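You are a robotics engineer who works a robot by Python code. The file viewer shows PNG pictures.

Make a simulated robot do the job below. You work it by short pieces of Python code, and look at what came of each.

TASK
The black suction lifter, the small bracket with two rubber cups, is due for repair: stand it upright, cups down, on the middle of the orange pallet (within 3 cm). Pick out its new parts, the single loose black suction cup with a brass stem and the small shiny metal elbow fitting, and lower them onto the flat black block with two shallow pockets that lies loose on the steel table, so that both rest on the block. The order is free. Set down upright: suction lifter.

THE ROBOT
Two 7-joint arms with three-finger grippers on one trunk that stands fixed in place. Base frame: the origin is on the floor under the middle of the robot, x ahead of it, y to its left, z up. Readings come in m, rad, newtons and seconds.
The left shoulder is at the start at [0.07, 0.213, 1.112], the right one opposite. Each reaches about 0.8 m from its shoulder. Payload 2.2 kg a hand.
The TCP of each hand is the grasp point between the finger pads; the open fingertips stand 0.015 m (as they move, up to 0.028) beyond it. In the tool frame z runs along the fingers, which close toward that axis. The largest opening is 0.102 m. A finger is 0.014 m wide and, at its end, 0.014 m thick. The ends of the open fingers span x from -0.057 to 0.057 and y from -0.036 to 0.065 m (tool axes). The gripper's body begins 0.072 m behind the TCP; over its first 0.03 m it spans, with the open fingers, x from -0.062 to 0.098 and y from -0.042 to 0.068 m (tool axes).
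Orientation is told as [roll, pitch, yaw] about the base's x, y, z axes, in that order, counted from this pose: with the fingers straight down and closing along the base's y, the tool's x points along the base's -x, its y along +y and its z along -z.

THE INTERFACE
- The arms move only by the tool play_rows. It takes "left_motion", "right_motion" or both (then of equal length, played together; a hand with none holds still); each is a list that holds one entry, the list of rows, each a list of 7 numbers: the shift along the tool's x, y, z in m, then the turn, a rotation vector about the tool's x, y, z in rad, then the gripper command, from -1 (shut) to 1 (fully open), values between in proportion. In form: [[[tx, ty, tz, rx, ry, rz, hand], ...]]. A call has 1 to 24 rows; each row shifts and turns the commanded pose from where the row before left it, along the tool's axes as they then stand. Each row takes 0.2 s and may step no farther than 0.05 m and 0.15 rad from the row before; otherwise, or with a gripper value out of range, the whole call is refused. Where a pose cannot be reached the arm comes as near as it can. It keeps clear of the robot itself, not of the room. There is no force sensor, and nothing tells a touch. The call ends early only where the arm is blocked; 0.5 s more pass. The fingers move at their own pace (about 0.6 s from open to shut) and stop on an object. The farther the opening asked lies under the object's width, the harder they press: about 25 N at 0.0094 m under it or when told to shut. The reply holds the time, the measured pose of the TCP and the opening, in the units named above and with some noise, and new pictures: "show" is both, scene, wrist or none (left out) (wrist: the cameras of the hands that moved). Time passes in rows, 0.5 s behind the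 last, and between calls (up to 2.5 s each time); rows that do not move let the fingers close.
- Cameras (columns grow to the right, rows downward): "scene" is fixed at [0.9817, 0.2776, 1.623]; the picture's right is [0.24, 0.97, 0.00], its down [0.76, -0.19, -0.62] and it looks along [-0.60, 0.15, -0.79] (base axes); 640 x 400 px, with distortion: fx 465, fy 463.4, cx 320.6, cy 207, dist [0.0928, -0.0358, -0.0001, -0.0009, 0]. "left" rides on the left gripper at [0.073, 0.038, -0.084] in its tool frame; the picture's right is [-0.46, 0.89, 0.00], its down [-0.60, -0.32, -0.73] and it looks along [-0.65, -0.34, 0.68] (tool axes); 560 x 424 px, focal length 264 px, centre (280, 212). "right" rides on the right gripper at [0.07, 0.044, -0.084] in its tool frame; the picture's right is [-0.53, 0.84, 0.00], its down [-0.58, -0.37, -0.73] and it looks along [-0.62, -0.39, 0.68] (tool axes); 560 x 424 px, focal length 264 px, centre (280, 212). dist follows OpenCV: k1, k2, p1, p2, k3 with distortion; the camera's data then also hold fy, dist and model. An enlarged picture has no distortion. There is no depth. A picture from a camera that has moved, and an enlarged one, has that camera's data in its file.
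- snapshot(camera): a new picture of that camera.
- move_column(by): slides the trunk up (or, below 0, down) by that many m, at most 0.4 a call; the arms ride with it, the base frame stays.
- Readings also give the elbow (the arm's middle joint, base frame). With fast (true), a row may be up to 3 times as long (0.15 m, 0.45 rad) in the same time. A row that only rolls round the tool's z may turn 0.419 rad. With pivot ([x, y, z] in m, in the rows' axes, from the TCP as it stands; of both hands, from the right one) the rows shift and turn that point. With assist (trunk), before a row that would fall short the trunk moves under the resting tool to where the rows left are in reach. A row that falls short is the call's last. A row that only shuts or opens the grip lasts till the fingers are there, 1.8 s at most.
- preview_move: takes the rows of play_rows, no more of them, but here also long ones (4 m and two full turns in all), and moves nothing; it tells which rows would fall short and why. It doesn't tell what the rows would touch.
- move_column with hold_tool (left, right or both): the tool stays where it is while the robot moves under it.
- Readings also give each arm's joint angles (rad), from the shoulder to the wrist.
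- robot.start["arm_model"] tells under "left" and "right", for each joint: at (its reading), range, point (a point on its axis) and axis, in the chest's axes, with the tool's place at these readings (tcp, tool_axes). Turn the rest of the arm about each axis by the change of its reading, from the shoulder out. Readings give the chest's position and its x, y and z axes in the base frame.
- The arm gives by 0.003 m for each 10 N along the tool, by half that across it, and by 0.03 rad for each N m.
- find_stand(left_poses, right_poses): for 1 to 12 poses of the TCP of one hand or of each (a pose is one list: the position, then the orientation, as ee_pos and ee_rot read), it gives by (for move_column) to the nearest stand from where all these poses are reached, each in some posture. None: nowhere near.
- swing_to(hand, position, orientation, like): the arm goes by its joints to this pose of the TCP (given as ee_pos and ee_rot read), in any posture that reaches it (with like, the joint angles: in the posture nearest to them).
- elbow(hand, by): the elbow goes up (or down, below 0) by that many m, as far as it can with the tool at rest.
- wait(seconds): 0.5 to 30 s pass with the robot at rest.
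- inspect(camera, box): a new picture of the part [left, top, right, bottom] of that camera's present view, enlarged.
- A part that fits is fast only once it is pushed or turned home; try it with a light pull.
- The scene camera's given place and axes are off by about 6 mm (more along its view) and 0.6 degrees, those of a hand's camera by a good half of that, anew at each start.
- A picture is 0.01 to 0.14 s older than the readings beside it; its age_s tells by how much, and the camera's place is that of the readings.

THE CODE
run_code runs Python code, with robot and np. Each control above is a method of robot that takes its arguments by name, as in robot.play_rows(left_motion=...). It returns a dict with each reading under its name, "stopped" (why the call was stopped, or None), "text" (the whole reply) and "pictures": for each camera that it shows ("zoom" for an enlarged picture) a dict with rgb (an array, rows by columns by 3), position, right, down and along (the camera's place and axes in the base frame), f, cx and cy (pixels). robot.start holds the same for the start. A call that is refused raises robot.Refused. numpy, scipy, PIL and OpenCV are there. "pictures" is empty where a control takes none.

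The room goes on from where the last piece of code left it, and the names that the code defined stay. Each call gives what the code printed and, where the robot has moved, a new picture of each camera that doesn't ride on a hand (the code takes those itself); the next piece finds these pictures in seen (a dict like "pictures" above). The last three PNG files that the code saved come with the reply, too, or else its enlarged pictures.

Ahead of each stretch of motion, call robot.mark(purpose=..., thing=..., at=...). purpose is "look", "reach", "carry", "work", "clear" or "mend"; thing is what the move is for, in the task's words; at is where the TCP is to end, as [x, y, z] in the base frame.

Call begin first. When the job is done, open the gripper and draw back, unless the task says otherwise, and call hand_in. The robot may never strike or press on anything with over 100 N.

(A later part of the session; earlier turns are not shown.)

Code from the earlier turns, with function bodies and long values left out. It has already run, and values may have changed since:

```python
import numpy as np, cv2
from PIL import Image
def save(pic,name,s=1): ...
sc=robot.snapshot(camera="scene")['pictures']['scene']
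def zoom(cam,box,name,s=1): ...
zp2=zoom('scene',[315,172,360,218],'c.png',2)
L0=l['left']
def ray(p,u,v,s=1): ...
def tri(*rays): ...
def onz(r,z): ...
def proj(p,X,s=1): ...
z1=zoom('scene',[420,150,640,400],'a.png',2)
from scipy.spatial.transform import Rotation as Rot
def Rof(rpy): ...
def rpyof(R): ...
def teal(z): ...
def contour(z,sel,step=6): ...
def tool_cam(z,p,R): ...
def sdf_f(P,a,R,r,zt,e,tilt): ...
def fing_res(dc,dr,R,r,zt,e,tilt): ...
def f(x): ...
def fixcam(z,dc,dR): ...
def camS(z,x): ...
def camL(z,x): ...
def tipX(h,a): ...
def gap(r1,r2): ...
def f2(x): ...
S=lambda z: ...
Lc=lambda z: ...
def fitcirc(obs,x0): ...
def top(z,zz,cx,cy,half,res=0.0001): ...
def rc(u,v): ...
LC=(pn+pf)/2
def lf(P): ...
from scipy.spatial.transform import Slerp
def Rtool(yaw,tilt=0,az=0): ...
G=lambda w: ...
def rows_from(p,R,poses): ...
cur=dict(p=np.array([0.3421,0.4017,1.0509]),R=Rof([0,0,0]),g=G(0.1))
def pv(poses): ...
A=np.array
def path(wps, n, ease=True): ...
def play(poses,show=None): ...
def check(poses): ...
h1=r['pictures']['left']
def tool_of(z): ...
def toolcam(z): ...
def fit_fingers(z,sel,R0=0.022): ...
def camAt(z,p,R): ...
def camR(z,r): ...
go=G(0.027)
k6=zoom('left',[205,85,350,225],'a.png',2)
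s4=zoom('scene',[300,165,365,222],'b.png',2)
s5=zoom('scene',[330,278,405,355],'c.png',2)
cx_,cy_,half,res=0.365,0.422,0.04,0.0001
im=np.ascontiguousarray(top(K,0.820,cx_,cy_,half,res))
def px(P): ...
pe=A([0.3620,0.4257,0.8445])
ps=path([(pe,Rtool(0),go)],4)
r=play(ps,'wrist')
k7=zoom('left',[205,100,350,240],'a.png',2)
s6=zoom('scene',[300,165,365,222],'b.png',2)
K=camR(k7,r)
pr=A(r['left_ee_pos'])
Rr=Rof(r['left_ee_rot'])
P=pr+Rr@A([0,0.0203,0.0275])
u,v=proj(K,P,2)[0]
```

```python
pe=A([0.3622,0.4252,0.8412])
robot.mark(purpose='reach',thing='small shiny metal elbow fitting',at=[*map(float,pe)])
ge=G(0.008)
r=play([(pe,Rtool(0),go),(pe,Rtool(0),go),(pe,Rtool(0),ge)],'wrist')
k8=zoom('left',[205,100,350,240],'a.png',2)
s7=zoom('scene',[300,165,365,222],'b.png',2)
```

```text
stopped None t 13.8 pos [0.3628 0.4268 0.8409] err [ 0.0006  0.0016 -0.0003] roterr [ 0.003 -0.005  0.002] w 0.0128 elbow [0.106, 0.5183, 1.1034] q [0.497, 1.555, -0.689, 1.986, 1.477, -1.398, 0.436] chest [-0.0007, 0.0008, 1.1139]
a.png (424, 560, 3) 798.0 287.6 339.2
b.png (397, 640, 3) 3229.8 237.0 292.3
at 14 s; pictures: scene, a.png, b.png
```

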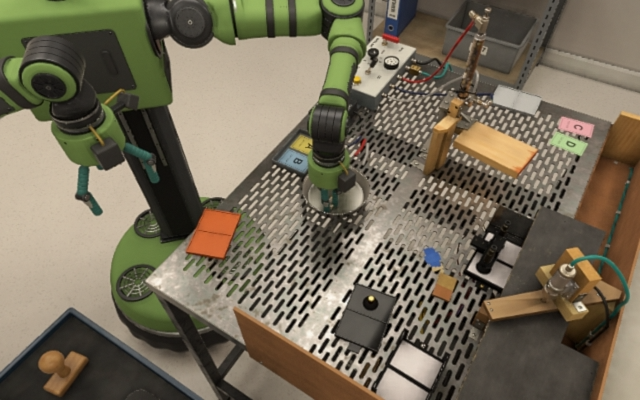

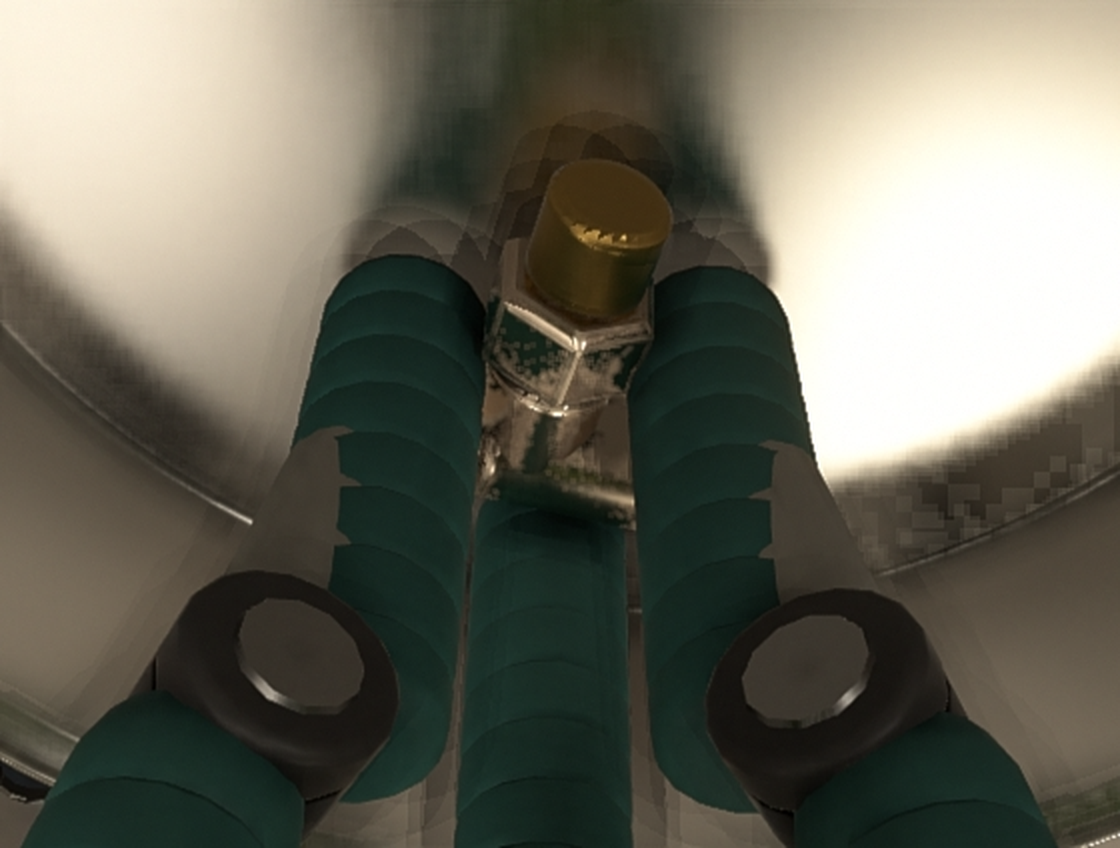

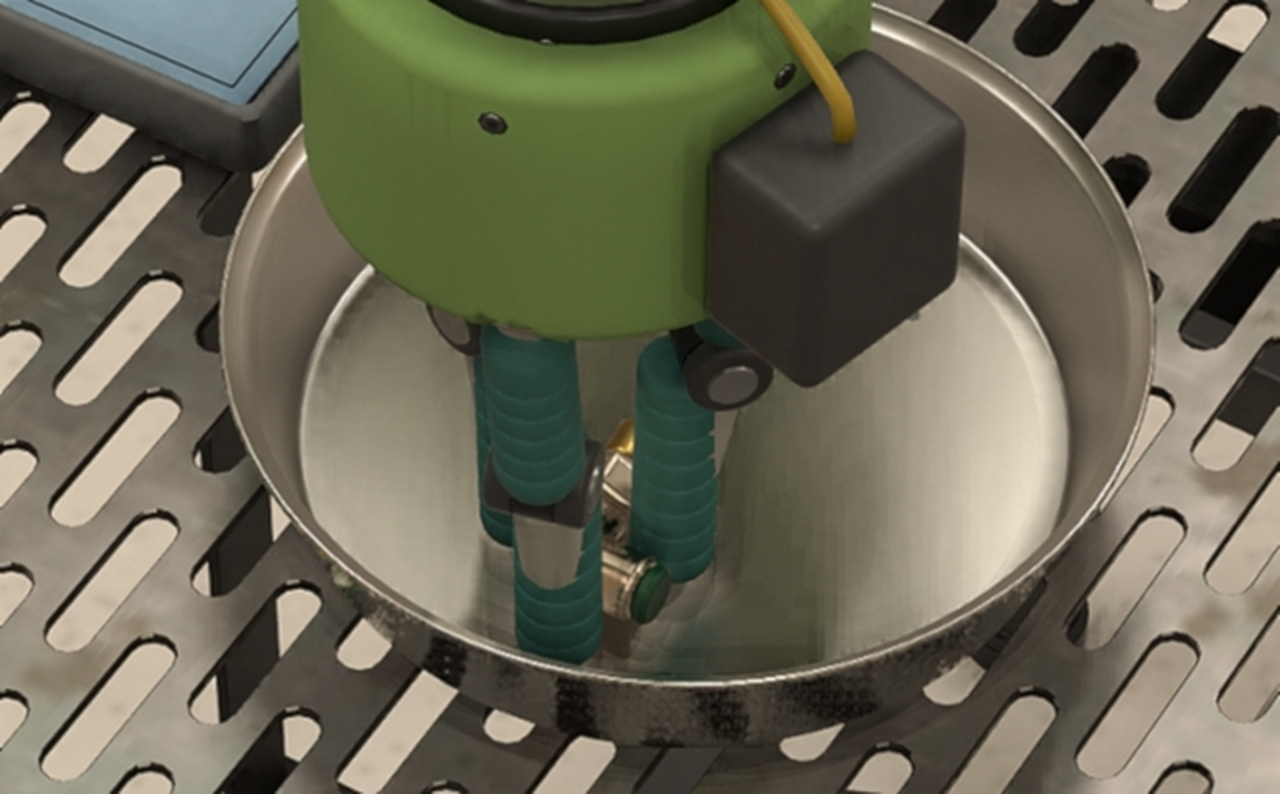

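```python
Re=Rtool(0,10,20)
tipT=A([0.6475,0.4140,0.8110]); pe2=tipT-Re[:,2]*0.027
robot.mark(purpose='carry',thing='small shiny metal elbow fitting',at=[*map(float,pe2)])
ps=path([([0.364,0.425,0.882],Rtool(0),ge),([0.41,0.423,0.912],Rtool(0,2,20),ge),([0.58,0.414,0.90],Rtool(0,9,20),ge),(pe2+A([-0.003,0,0.016]),Re,ge)],13)
check(ps+[(pe2,Re,ge)]); print(np.round([p[0] for p in ps],3))
```

```text
14 max step 0.0367 0.025 every row is in reach
[[0.362 0.425 0.856]
 [0.363 0.425 0.876]
 [0.372 0.425 0.895]
 [0.402 0.423 0.911]
 [0.432 0.422 0.912]
 [0.467 0.42  0.911]
 [0.503 0.418 0.908]
 [0.539 0.416 0.905]
 [0.57  0.414 0.902]
 [0.595 0.414 0.894]
 [0.616 0.413 0.879]
 [0.631 0.413 0.864]
 [0.64  0.412 0.854]]
at 14 s; pictures: scene
```

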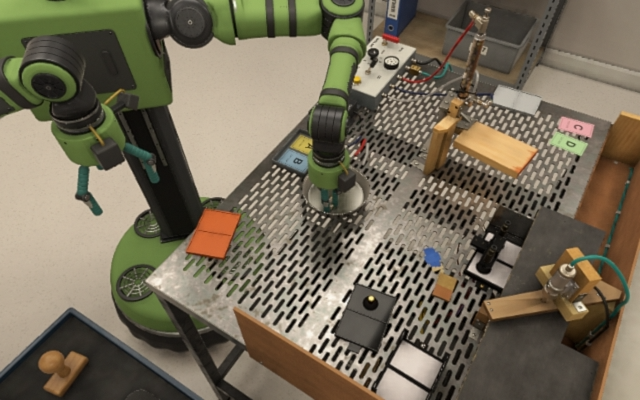

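```python
r=play(ps,'wrist')
k9=zoom('left',[150,30,420,240],'a.png',2)
s8=zoom('scene',[330,278,405,355],'b.png',2)
print(tool_of(k9)[0])
```

```text
stopped None t 17.0 pos [0.6402 0.4135 0.8531] err [ 0.0001  0.0011 -0.0005] roterr [-0.0022  0.0009 -0.0024] w 0.0128 elbow [0.3291, 0.3565, 1.05] q [1.255, 0.557, -0.785, 0.62, 0.871, -1.511, -0.084] chest [-0.0009, 0.0009, 1.1139]
a.png (424, 560, 3) 532.0 269.9 367.5
b.png (397, 640, 3) 2418.9 77.0 -369.0
[0.63969301 0.41138256 0.85476443]
at 17 s; pictures: scene, a.png, b.png
```

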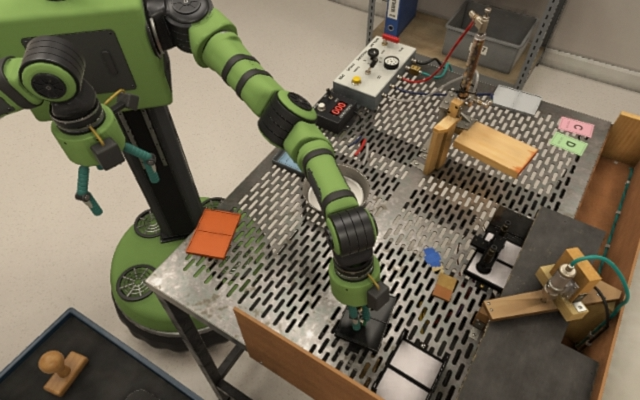

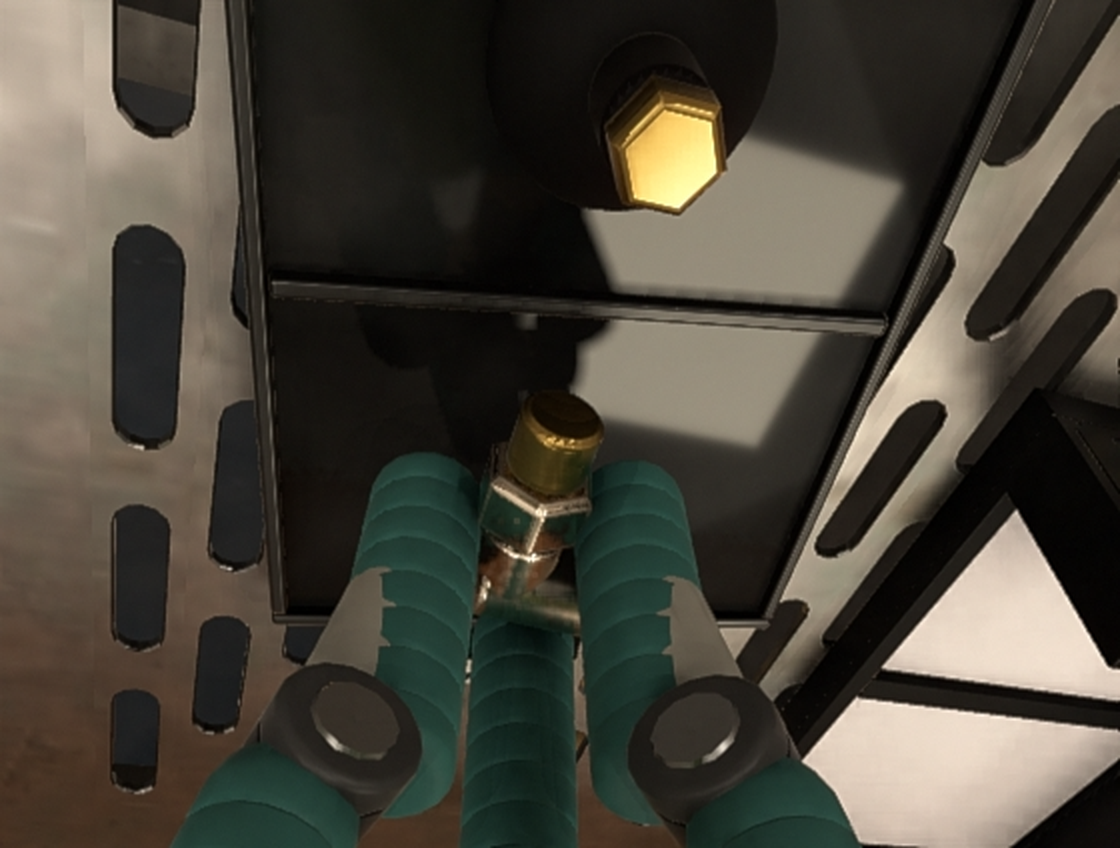

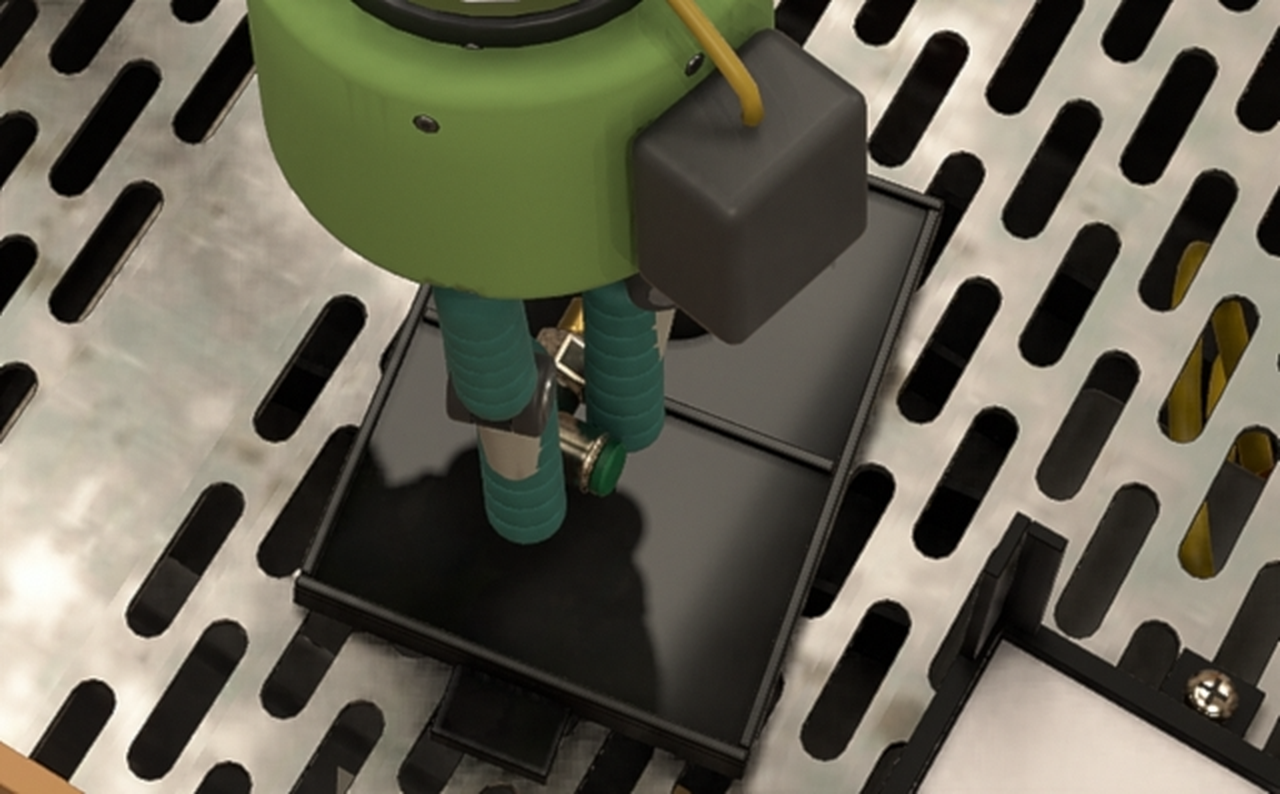

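```python
K=camR(k9,r); pr=A(r['left_ee_pos']);Rr=Rof(r['left_ee_rot'])
print(tri(ray(K,272,288,2),ray(S(s8),425,315,2)),tri(ray(K,886,324,2),ray(S(s8),833,466,2)),tri(ray(K,273,621,2),ray(S(s8),297,578,2)),tri(ray(K,768,625,2),ray(S(s8),747,752,2)))
print('cup top',tri(ray(K,672,158,2),ray(S(s5),678,209,2)))
for a in (90,210,330):
    P=pr+Rr@A([0.014*np.cos(np.radians(a)),0.014*np.sin(np.radians(a)),0.027]); print(a,P,proj(S(s8),P,2))
print(fit_fingers(k9,lambda u,v:(440<v<550 and (u<440 or u>620)),0.014))
```

```text
(array([0.6073, 0.4022, 0.8086]), array([0.0013, 0.0013])) (array([0.652 , 0.4654, 0.8091]), array([0.0009, 0.0009])) (array([0.651 , 0.3671, 0.8088]), array([0.0014, 0.0014])) (array([0.6988, 0.4345, 0.8093]), array([0.0008, 0.0008]))
cup top (array([0.6069, 0.4486, 0.8298]), array([0.001, 0.001]))
90 [0.64455116 0.4290115  0.82730348] [[638.50453066 427.64282042]]
210 [0.6565653  0.4079622  0.82806982] [[542.48254898 514.76432945]]
330 [0.6326386  0.40812969 0.82413476] [[504.94824301 399.52182181]]
(array([ 0.0142,  0.0276, -0.0222]), np.float64(0.00013211436894450208))
at 17 s; pictures: none, as the robot has not moved
```

```python
pe3=A([0.6448,0.4115,0.8393])
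robot.mark(purpose='carry',thing='small shiny metal elbow fitting',at=[*map(float,pe3)])
ps=path([(pe3,Re,ge)],3); check(ps)
r=play(ps)
robot.mark(purpose='clear',thing='small shiny metal elbow fitting',at=[*map(float,pe3-Re[:,2]*0.03)])
r=play([(pe3,Re,G(0.025))],'wrist')
k10=zoom('left',[150,30,420,240],'a.png',2)
s9=zoom('scene',[330,278,405,355],'b.png',2)
```

```text
3 max step 0.0065 0.0 every row is in reach
stopped None t 18.0 pos [0.6449 0.4152 0.8396] err [0.0001 0.0037 0.0003] roterr [-0.0022  0.0009 -0.0024] w 0.0128 elbow [0.3384, 0.3422, 1.0526] q [1.278, 0.506, -0.792, 0.49, 0.86, -1.449, -0.134] chest [-0.0008, 0.0008, 1.1139]
stopped None t 18.8 pos [0.6454 0.4147 0.8396] err [0.0006 0.0032 0.0003] roterr [-0.0022  0.0009 -0.0024] w 0.0228 elbow [0.3378, 0.3407, 1.0551] q [1.279, 0.504, -0.792, 0.485, 0.859, -1.447, -0.134] chest [-0.0008, 0.0009, 1.1139]
a.png (424, 560, 3) 532.0 269.9 367.5
b.png (397, 640, 3) 2418.9 77.0 -369.0
at 19 s; pictures: scene, a.png, b.png
```

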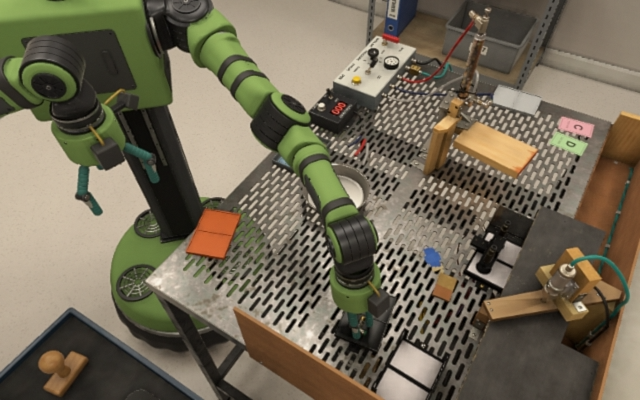

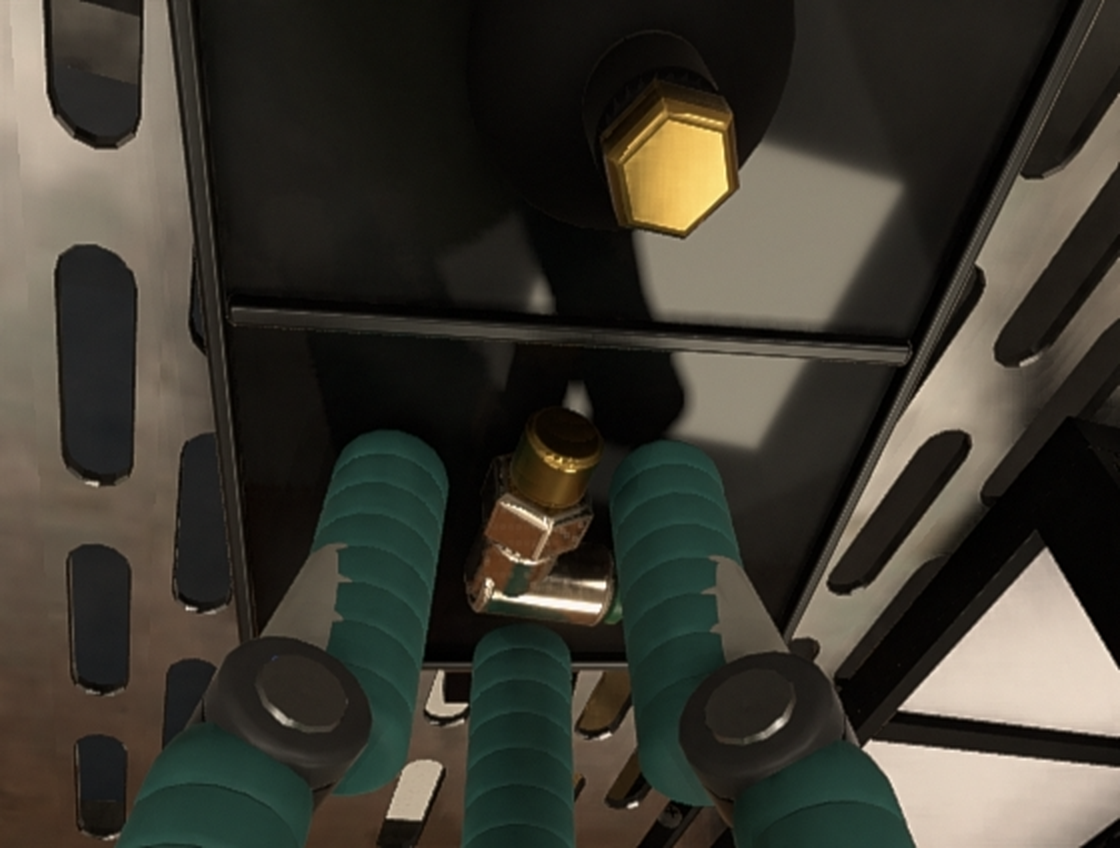

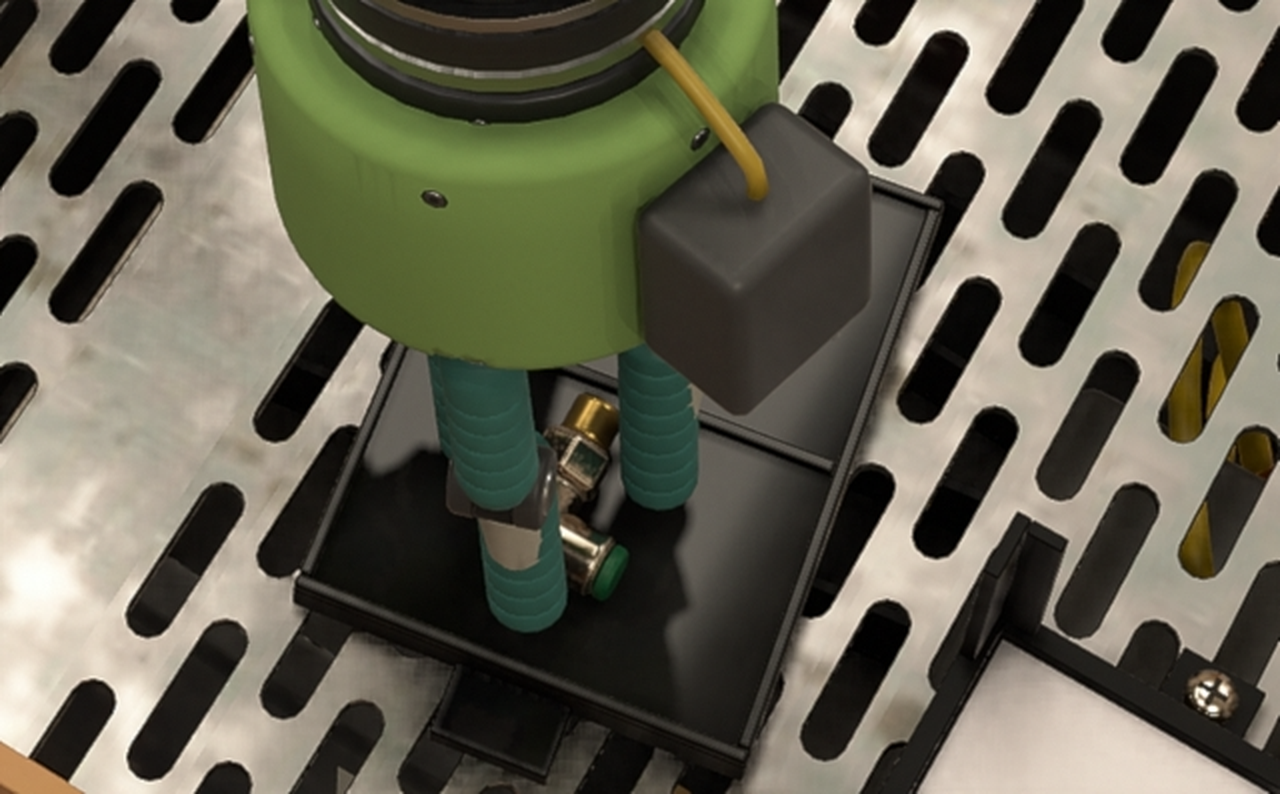

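```python
print('bar screw',tri(ray(S(z1),756,499,2),ray(Lc(L0),1060,416,2),ray(Lc(h1),1106,680,2)))
for z in (0.85,0.87,0.89):
    print('platform edge',z,[lf(onz(ray(S(z1),u,v,2),z)) for u,v in [(917,181),(790,465),(655,790)]])
b=onz(ray(S(sc),426,176),0.80); print('wood post base',b,tri((b,A([0,0,1.])),ray(S(sc),435,130)))
for z in (0.85,0.88,0.92): print('board',z,[onz(ray(S(sc),u,v),z) for u,v in [(455,140),(478,122),(537,150),(518,173)]])
sw=zoom('scene',[410,70,560,200],'a.png',2)
save(robot.snapshot(camera='left')['pictures']['left'],'b.png',2)
```

```text
bar screw (array([0.6852, 0.6359, 0.866 ]), array([0.0004, 0.0012, 0.0013]))
platform edge 0.85 [array([146.1,  39.7, 850. ]), array([-98.5,  48.9, 850. ]), array([-308.2,   61. ,  850. ])]
platform edge 0.87 [array([126.6,  39. , 870. ]), array([-111.8,   47.9,  870. ]), array([-316. ,   59.8,  870. ])]
platform edge 0.89 [array([107.1,  38.2, 890. ]), array([-125.,   47.,  890.]), array([-323.8,   58.6,  890. ])]
wood post base [0.3171 0.6737 0.8   ] (array([0.3155, 0.671 , 0.9437]), array([0.0031, 0.0031]))
board 0.85 [array([0.2659, 0.7558, 0.85  ]), array([0.2209, 0.8337, 0.85  ]), array([0.3416, 0.9211, 0.85  ]), array([0.3965, 0.8466, 0.85  ])]
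board 0.88 [array([0.2936, 0.7369, 0.88  ]), array([0.2503, 0.8118, 0.88  ]), array([0.3663, 0.8958, 0.88  ]), array([0.4191, 0.8242, 0.88  ])]
board 0.92 [array([0.3304, 0.7118, 0.92  ]), array([0.2895, 0.7826, 0.92  ]), array([0.3993, 0.8621, 0.92  ]), array([0.4492, 0.7943, 0.92  ])]
a.png (397, 640, 3) 1428.2 -176.4 417.7
at 19 s; pictures: a.png, b.png
```

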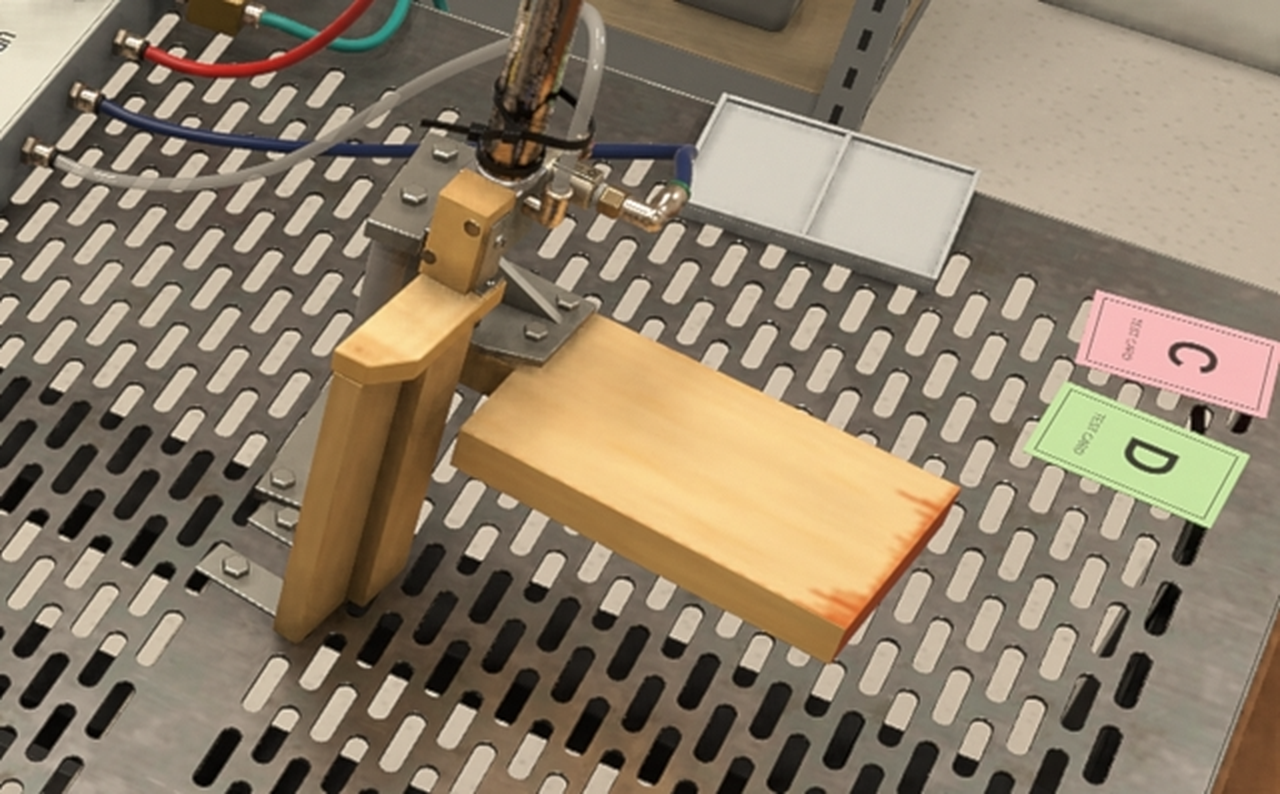

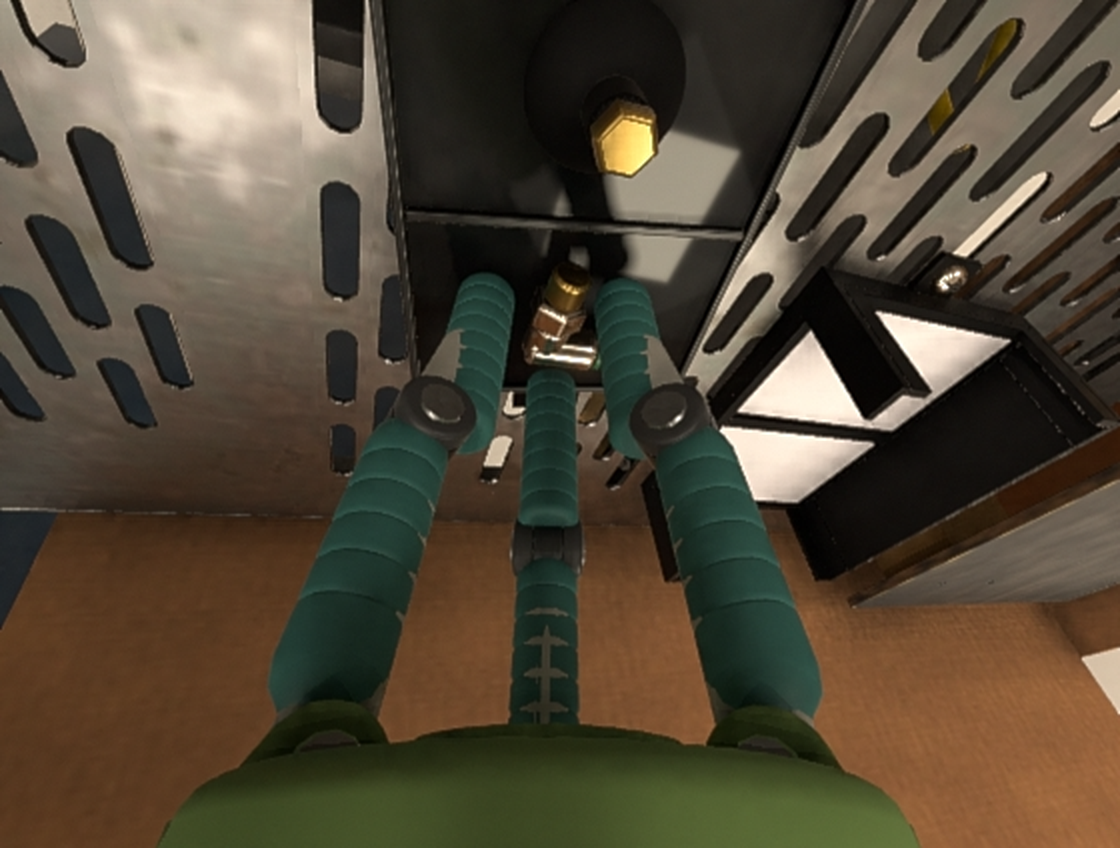

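```python
sw2=zoom('scene',[410,85,490,180],'a.png',2)
sw3=zoom('scene',[440,0,520,115],'b.png',2)
```

```text
a.png (397, 640, 3) 1952.0 -217.9 509.3
b.png (397, 640, 3) 1637.4 -231.4 716.1
at 19 s; pictures: a.png, b.png
```

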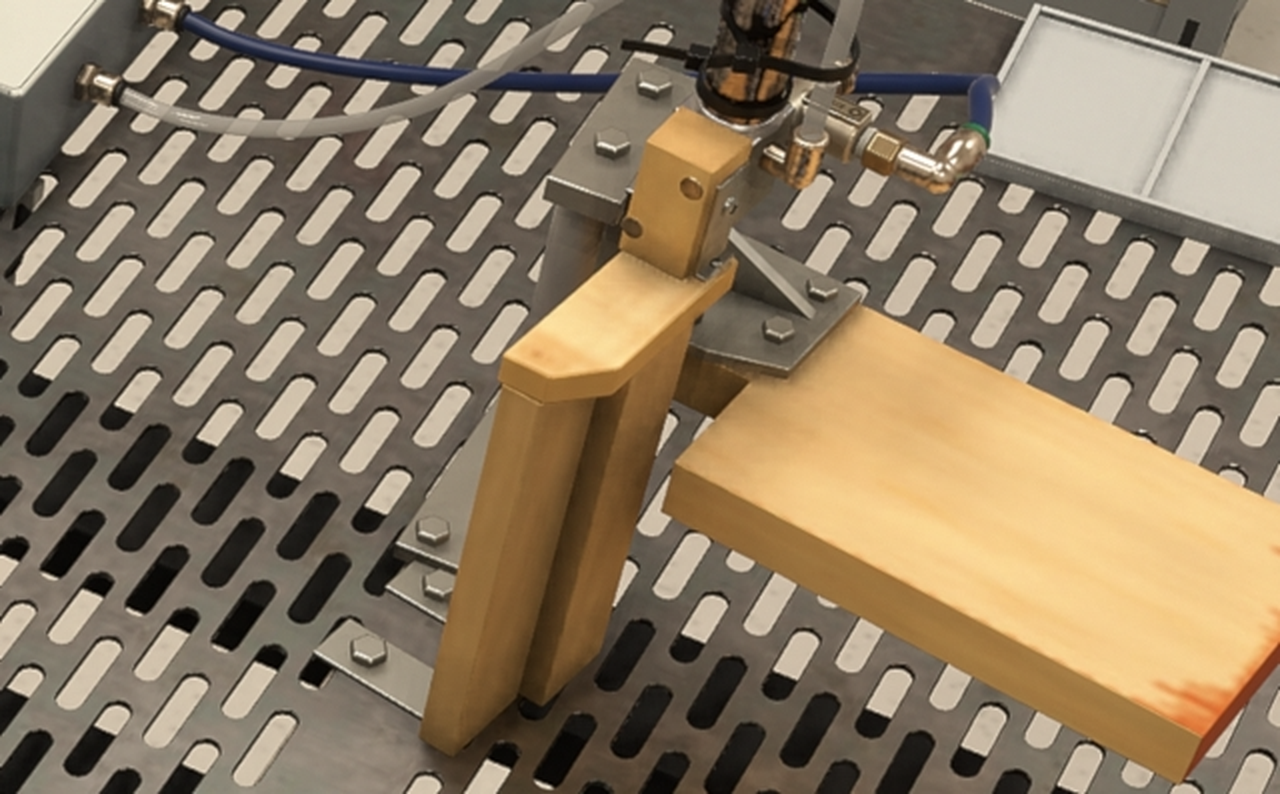

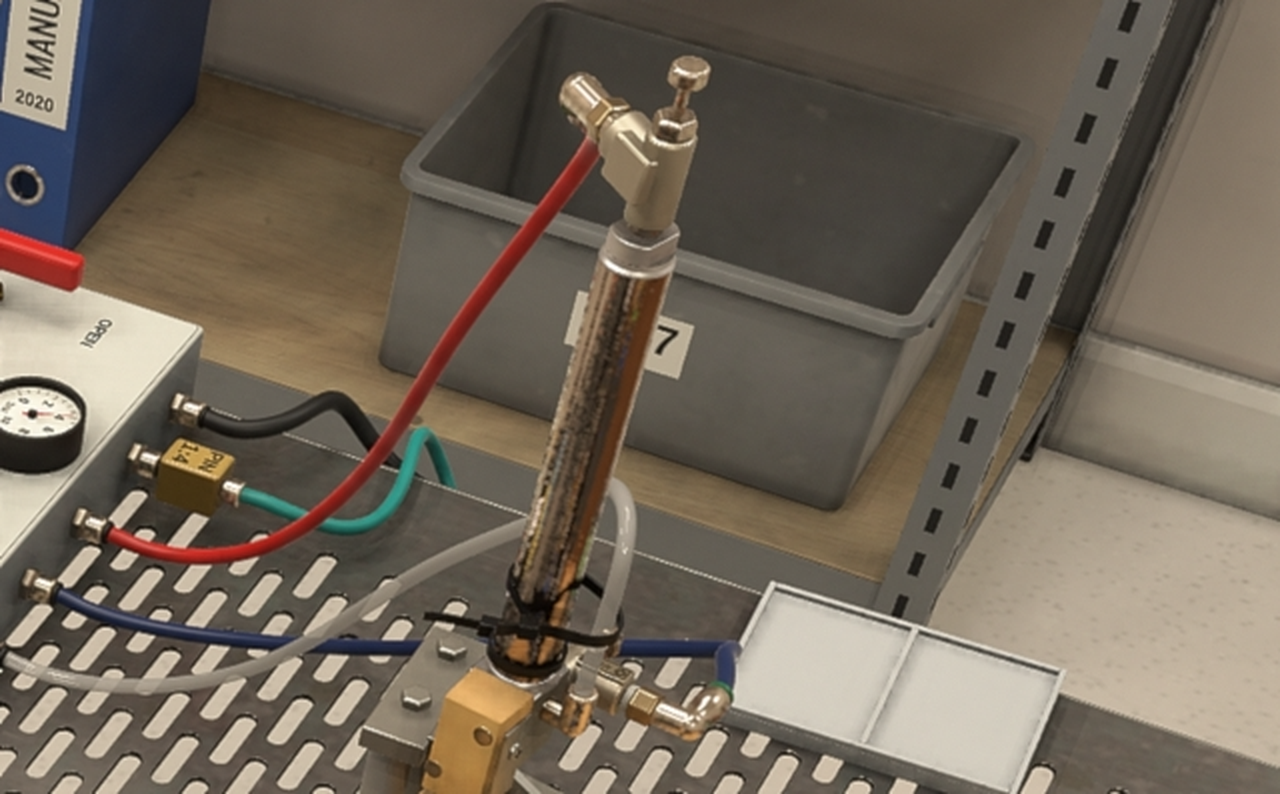

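```python
W=S(sw2)
ua=np.radians(35); uu=A([np.cos(ua),np.sin(ua),0]); vv=A([-np.sin(ua),np.cos(ua),0])
uv_=lambda P:(round(float(P@uu),4),round(float(P@vv),4),round(float(P[2]),3))
print('post2 far base',uv_(onz(ray(W,600,660,2),0.8)),'post2 near',uv_(onz(ray(W,543,705,2),0.8)),'post1',uv_(onz(ray(W,455,756,2),0.8)),'baseplate',uv_(onz(ray(W,397,545,2),0.806)))
for z in (0.88,0.90,0.92,0.94):
    print(z,'notch',uv_(onz(ray(W,750,382,2),z)),'corner',uv_(onz(ray(W,677,463,2),z)),'tip',lf(onz(ray(W,1200,737,2),z)),'bolts',uv_(onz(ray(W,800,307,2),z+0.006)))
for z in (0.92,0.94,0.96): print(z,'top plate corner',uv_(onz(ray(W,548,178,2),z)),'bolts mid',uv_(onz(ray(W,633,113,2),z+0.003)))
```

```text
post2 far base (0.6579, 0.4315, 0.8) post2 near (0.6552, 0.4058, 0.8) post1 (0.6474, 0.3726, 0.8) baseplate (0.5902, 0.4259, 0.806)
0.88 notch (0.6604, 0.4739, 0.88) corner (0.6625, 0.4329, 0.88) tip [178.7 -30.7 880. ] bolts (0.6572, 0.5032, 0.886)
0.9 notch (0.6684, 0.452, 0.9) corner (0.6704, 0.4121, 0.9) tip [157.5 -29.6 900. ] bolts (0.6653, 0.4803, 0.906)
0.92 notch (0.6764, 0.43, 0.92) corner (0.6783, 0.3913, 0.92) tip [136.3 -28.4 920. ] bolts (0.6734, 0.4574, 0.926)
0.94 notch (0.6843, 0.4081, 0.94) corner (0.6862, 0.3704, 0.94) tip [115.2 -27.2 940. ] bolts (0.6815, 0.4345, 0.946)
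0.92 top plate corner (0.5917, 0.4644, 0.92) bolts mid (0.5957, 0.5, 0.923)
0.94 top plate corner (0.602, 0.4415, 0.94) bolts mid (0.606, 0.476, 0.943)
0.96 top plate corner (0.6124, 0.4187, 0.96) bolts mid (0.6163, 0.4519, 0.963)
at 19 s; pictures: none, as the robot has not moved
```

```python
TH=42.
Rg=Rtool(42.1-90,TH,42.1)
L0c=A([LC[0],LC[1],0.838])
pg=L0c+Rg[:,1]*(-0.0039)+Rg[:,2]*(-0.022)
print(pg,Rg[:,1],Rg[:,2])
gl=G(0.070); g0=cur['g']
hover=pg-Rg[:,2]*0.05
def Rmix(Ra,Rb,t): return Slerp([0,1],Rot.from_matrix([Ra,Rb]))(t).as_matrix()
ps=path([(pe3-Re[:,2]*0.04,Re,g0),([0.605,0.45,0.92],Rmix(Re,Rg,0.2),G(0.035)),([0.525,0.585,0.938],Rmix(Re,Rg,0.8),gl),(pg-Rg[:,2]*0.095,Rg,gl),(hover,Rg,gl)],15)
check(ps+[(pg,Rg,gl)][:0]); print(np.round([p[0] for p in ps],3))
```

```text
[0.54877703 0.70078766 0.85173958] [0.55139551 0.49822407 0.66913061] [ 0.49647874  0.44860297 -0.74314483]
15 max step 0.0354 0.116 every row is in reach
[[0.643 0.41  0.854]
 [0.64  0.409 0.874]
 [0.631 0.415 0.894]
 [0.614 0.437 0.914]
 [0.598 0.46  0.923]
 [0.582 0.482 0.928]
 [0.567 0.506 0.932]
 [0.552 0.53  0.936]
 [0.538 0.557 0.937]
 [0.525 0.584 0.938]
 [0.512 0.617 0.935]
 [0.503 0.647 0.927]
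 [0.503 0.664 0.917]
 [0.514 0.674 0.902]
 [0.524 0.678 0.889]]
at 19 s; pictures: scene
```

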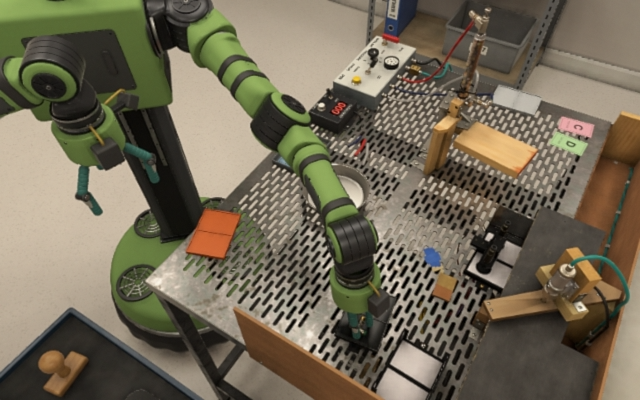

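```python
robot.mark(purpose='reach',thing='black suction lifter',at=[*map(float,pg)])
r=play(ps,'wrist')
h3=r['pictures']['left']; save(h3,'a.png',2)
k11=zoom('left',[150,40,410,240],'b.png',2)
s10=zoom('scene',[440,190,540,290],'c.png',2)
print(tool_of(k11)[0]); r11=r
```

```text
stopped None t 22.4 pos [0.5247 0.6791 0.8892] err [0.0007 0.0007 0.0003] roterr [-0.0015 -0.0013 -0.001 ] w 0.0675 elbow [0.1517, 0.4994, 1.0654] q [0.855, 1.335, -0.86, 1.194, 0.977, -0.915, -0.866] chest [-0.0008, -0.0008, 1.111]
b.png (424, 560, 3) 558.6 280.0 364.6
c.png (397, 640, 3) 1853.3 -346.0 67.3
[0.52236075 0.67772991 0.88815901]
at 22 s; pictures: scene, a.png, b.png, c.png
```

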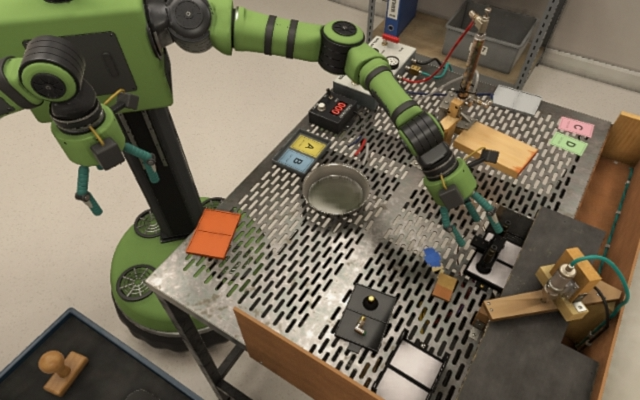

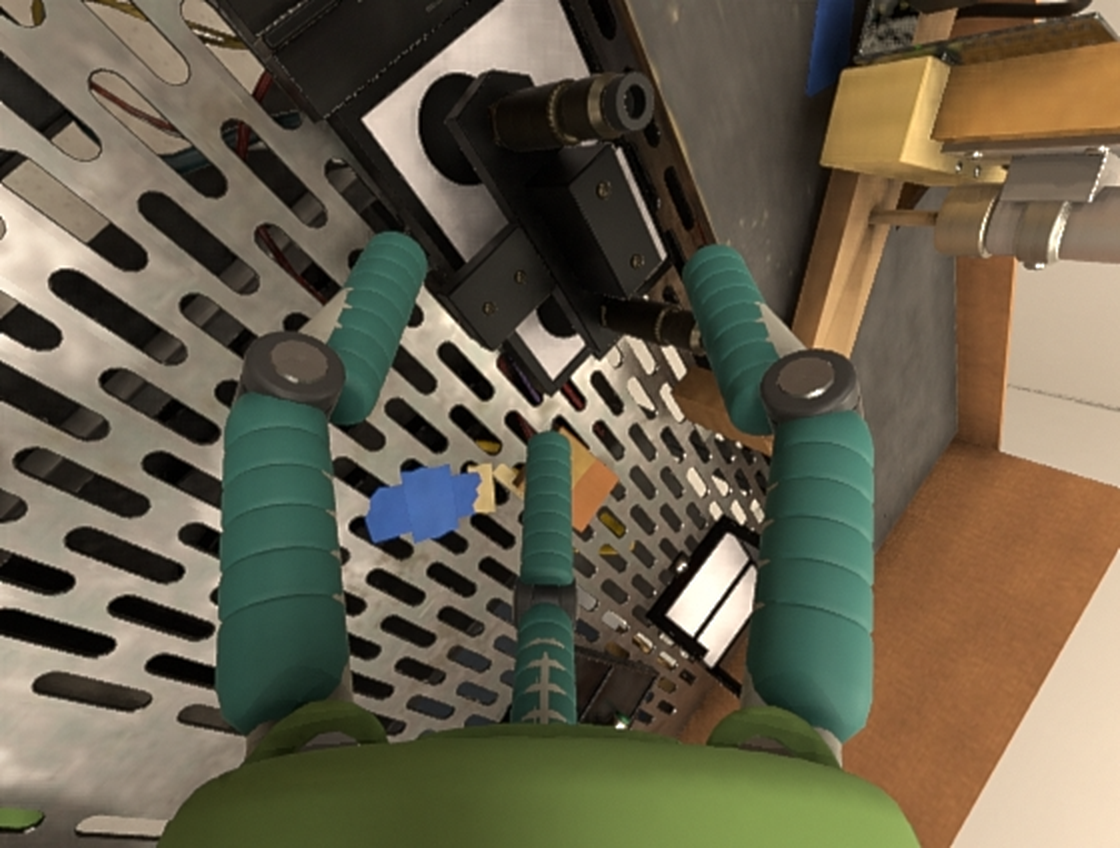

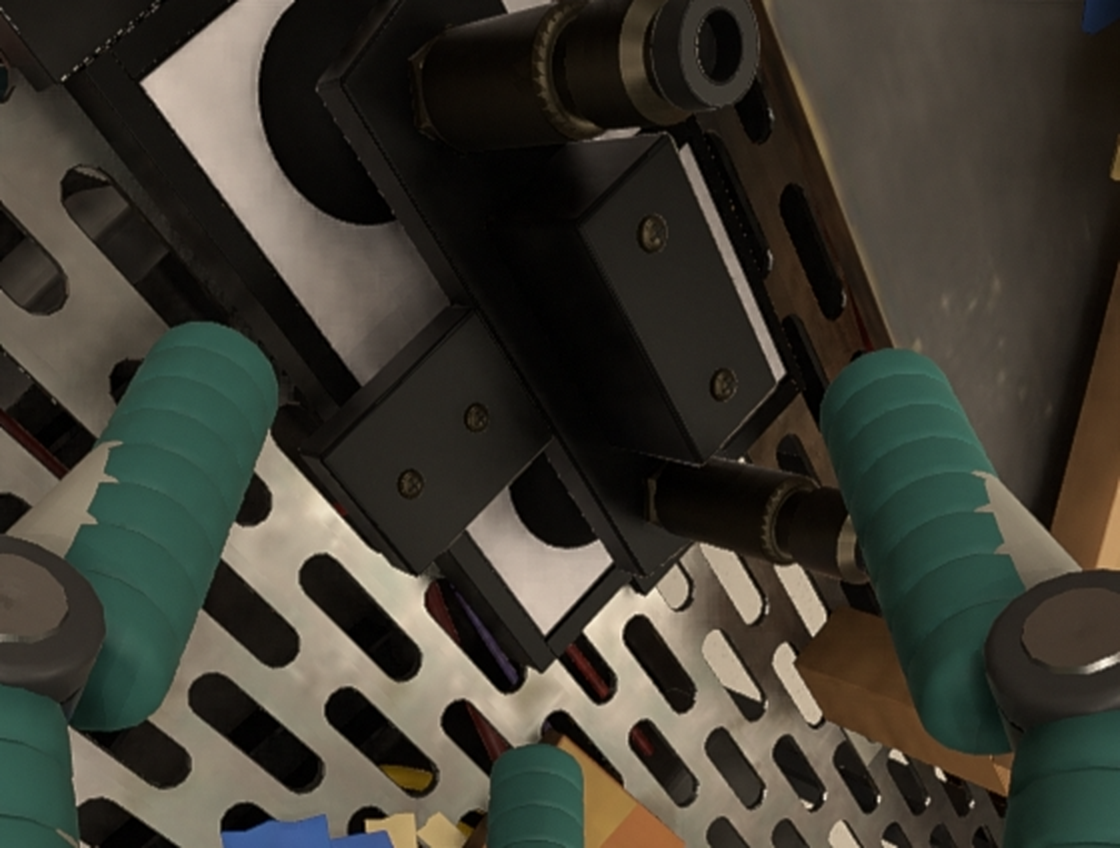

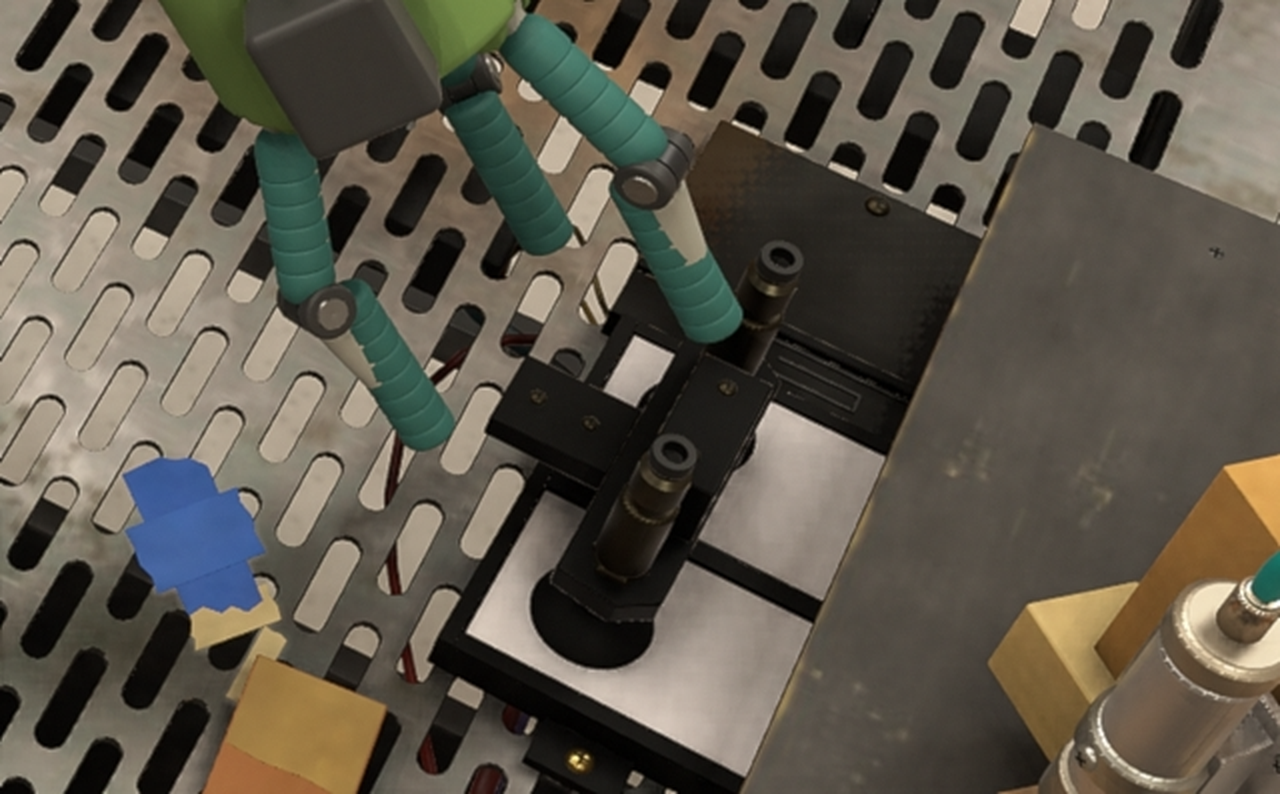

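```python
ff=fit_fingers(k11,lambda u,v:(300<v<420 and (u<300 or u>800)) or (470<u<600 and 720<v<840),0.041); print(ff)
K=camR(k11,r); pr=A(r['left_ee_pos']);Rr=Rof(r['left_ee_rot'])
Rf,zf=ff[0][:2]
for a,uv in ((90,(716,322)),(330,(551,235)),(210,(431,428))):
    P=pr+Rr@A([Rf*np.cos(np.radians(a)),Rf*np.sin(np.radians(a)),zf]); u,v=proj(K,P,2)[0]
    t=tri(ray(K,u,v,2),ray(S(s10),*uv,2)); print(a,proj(S(s10),P,2).round(),uv,np.round(t[0]-P,4),t[1])
F=dict(postfar=((715,42),(971,125)),screw=((652,232),(815,495)),b_np=((580,222),(745,397)),b_fp=((668,133),(945,490)),b_fm=((780,383),(775,805)),tabs1=((411,483),(272,522)),tabs2=((476,417),(422,595)),
 pl_p=((338,82),(712,322)),pl_m=((643,577),(330,1005)),pl_mb=((636,594),(305,1045)),pad_p=((140,82),(550,343)),pad_m=((546,636),(67,1195)))
T={}
for n,(a,b) in F.items():
    t=tri(ray(K,*a,2),rc(*b)); T[n]=t[0]; print(n,lf(t[0]),t[1][0],'tool@grasp',np.round(Rg.T@(t[0]-pg)*1000,1))
t=tri((T['pl_p'],A([0,0,1.])),ray(K,319,91,2)); print('pl_pb',lf(t[0]),t[1],np.round(Rg.T@(t[0]-pg)*1000,1))
img=np.asarray(k11['rgb']).astype(float)
Image.fromarray((255*(img/255)**0.5).astype(np.uint8)).resize((1120,848),Image.LANCZOS).save('a.png')
```

```text
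(array([ 0.0413,  0.0246, -0.0205]), np.float64(0.00017435866315848564))
90 [[731. 323.]] (716, 322) [-0.0009 -0.0015 -0.0003] [0.0017 0.0017]
330 [[564. 239.]] (551, 235) [-0.001  -0.0014  0.0002] [0.0016 0.0016]
210 [[449. 430.]] (431, 428) [-0.0008 -0.0019 -0.0007] [0.002 0.002]
postfar [ 36.3   1.  887.4] 0.0015 tool@grasp [ 36.3  37.7 -14. ]
screw [ 13.7   4.4 860.7] 0.0016 tool@grasp [13.7 22.3  8.1]
b_np [ 20.8  -4.3 860. ] 0.0019 tool@grasp [20.8 15.4  2.8]
b_fp [ 21.3  13.3 859.8] 0.0015 tool@grasp [21.3 28.3 14.7]
b_fm [-17.8  13.7 860. ] 0.0019 tool@grasp [-17.8  28.8  14.9]
tabs1 [  1.3 -34.3 838.4] 0.0018 tool@grasp [  1.3 -21.3  -1.2]
tabs2 [  1.6 -20.4 838.5] 0.0016 tool@grasp [  1.6 -10.9   8. ]
pl_p [ 45.1 -10.9 837.6] 0.0013 tool@grasp [45.1 -4.5 15. ]
pl_m [-42.  -10.2 837.3] 0.0017 tool@grasp [-42.   -4.2  15.7]
pl_mb [-45.4 -11.1 834.7] 0.001 tool@grasp [-45.4  -6.5  17.1]
pad_p [ 55.1 -23.1 812.3] 0.0014 tool@grasp [ 55.1 -30.4  25.7]
pad_m [-55.  -22.1 811.6] 0.0018 tool@grasp [-55.  -30.2  26.8]
pl_pb [ 45.3 -10.9 834.1] [0.0002 0.0002] [45.3 -6.8 17.6]
at 22 s; pictures: a.png
```

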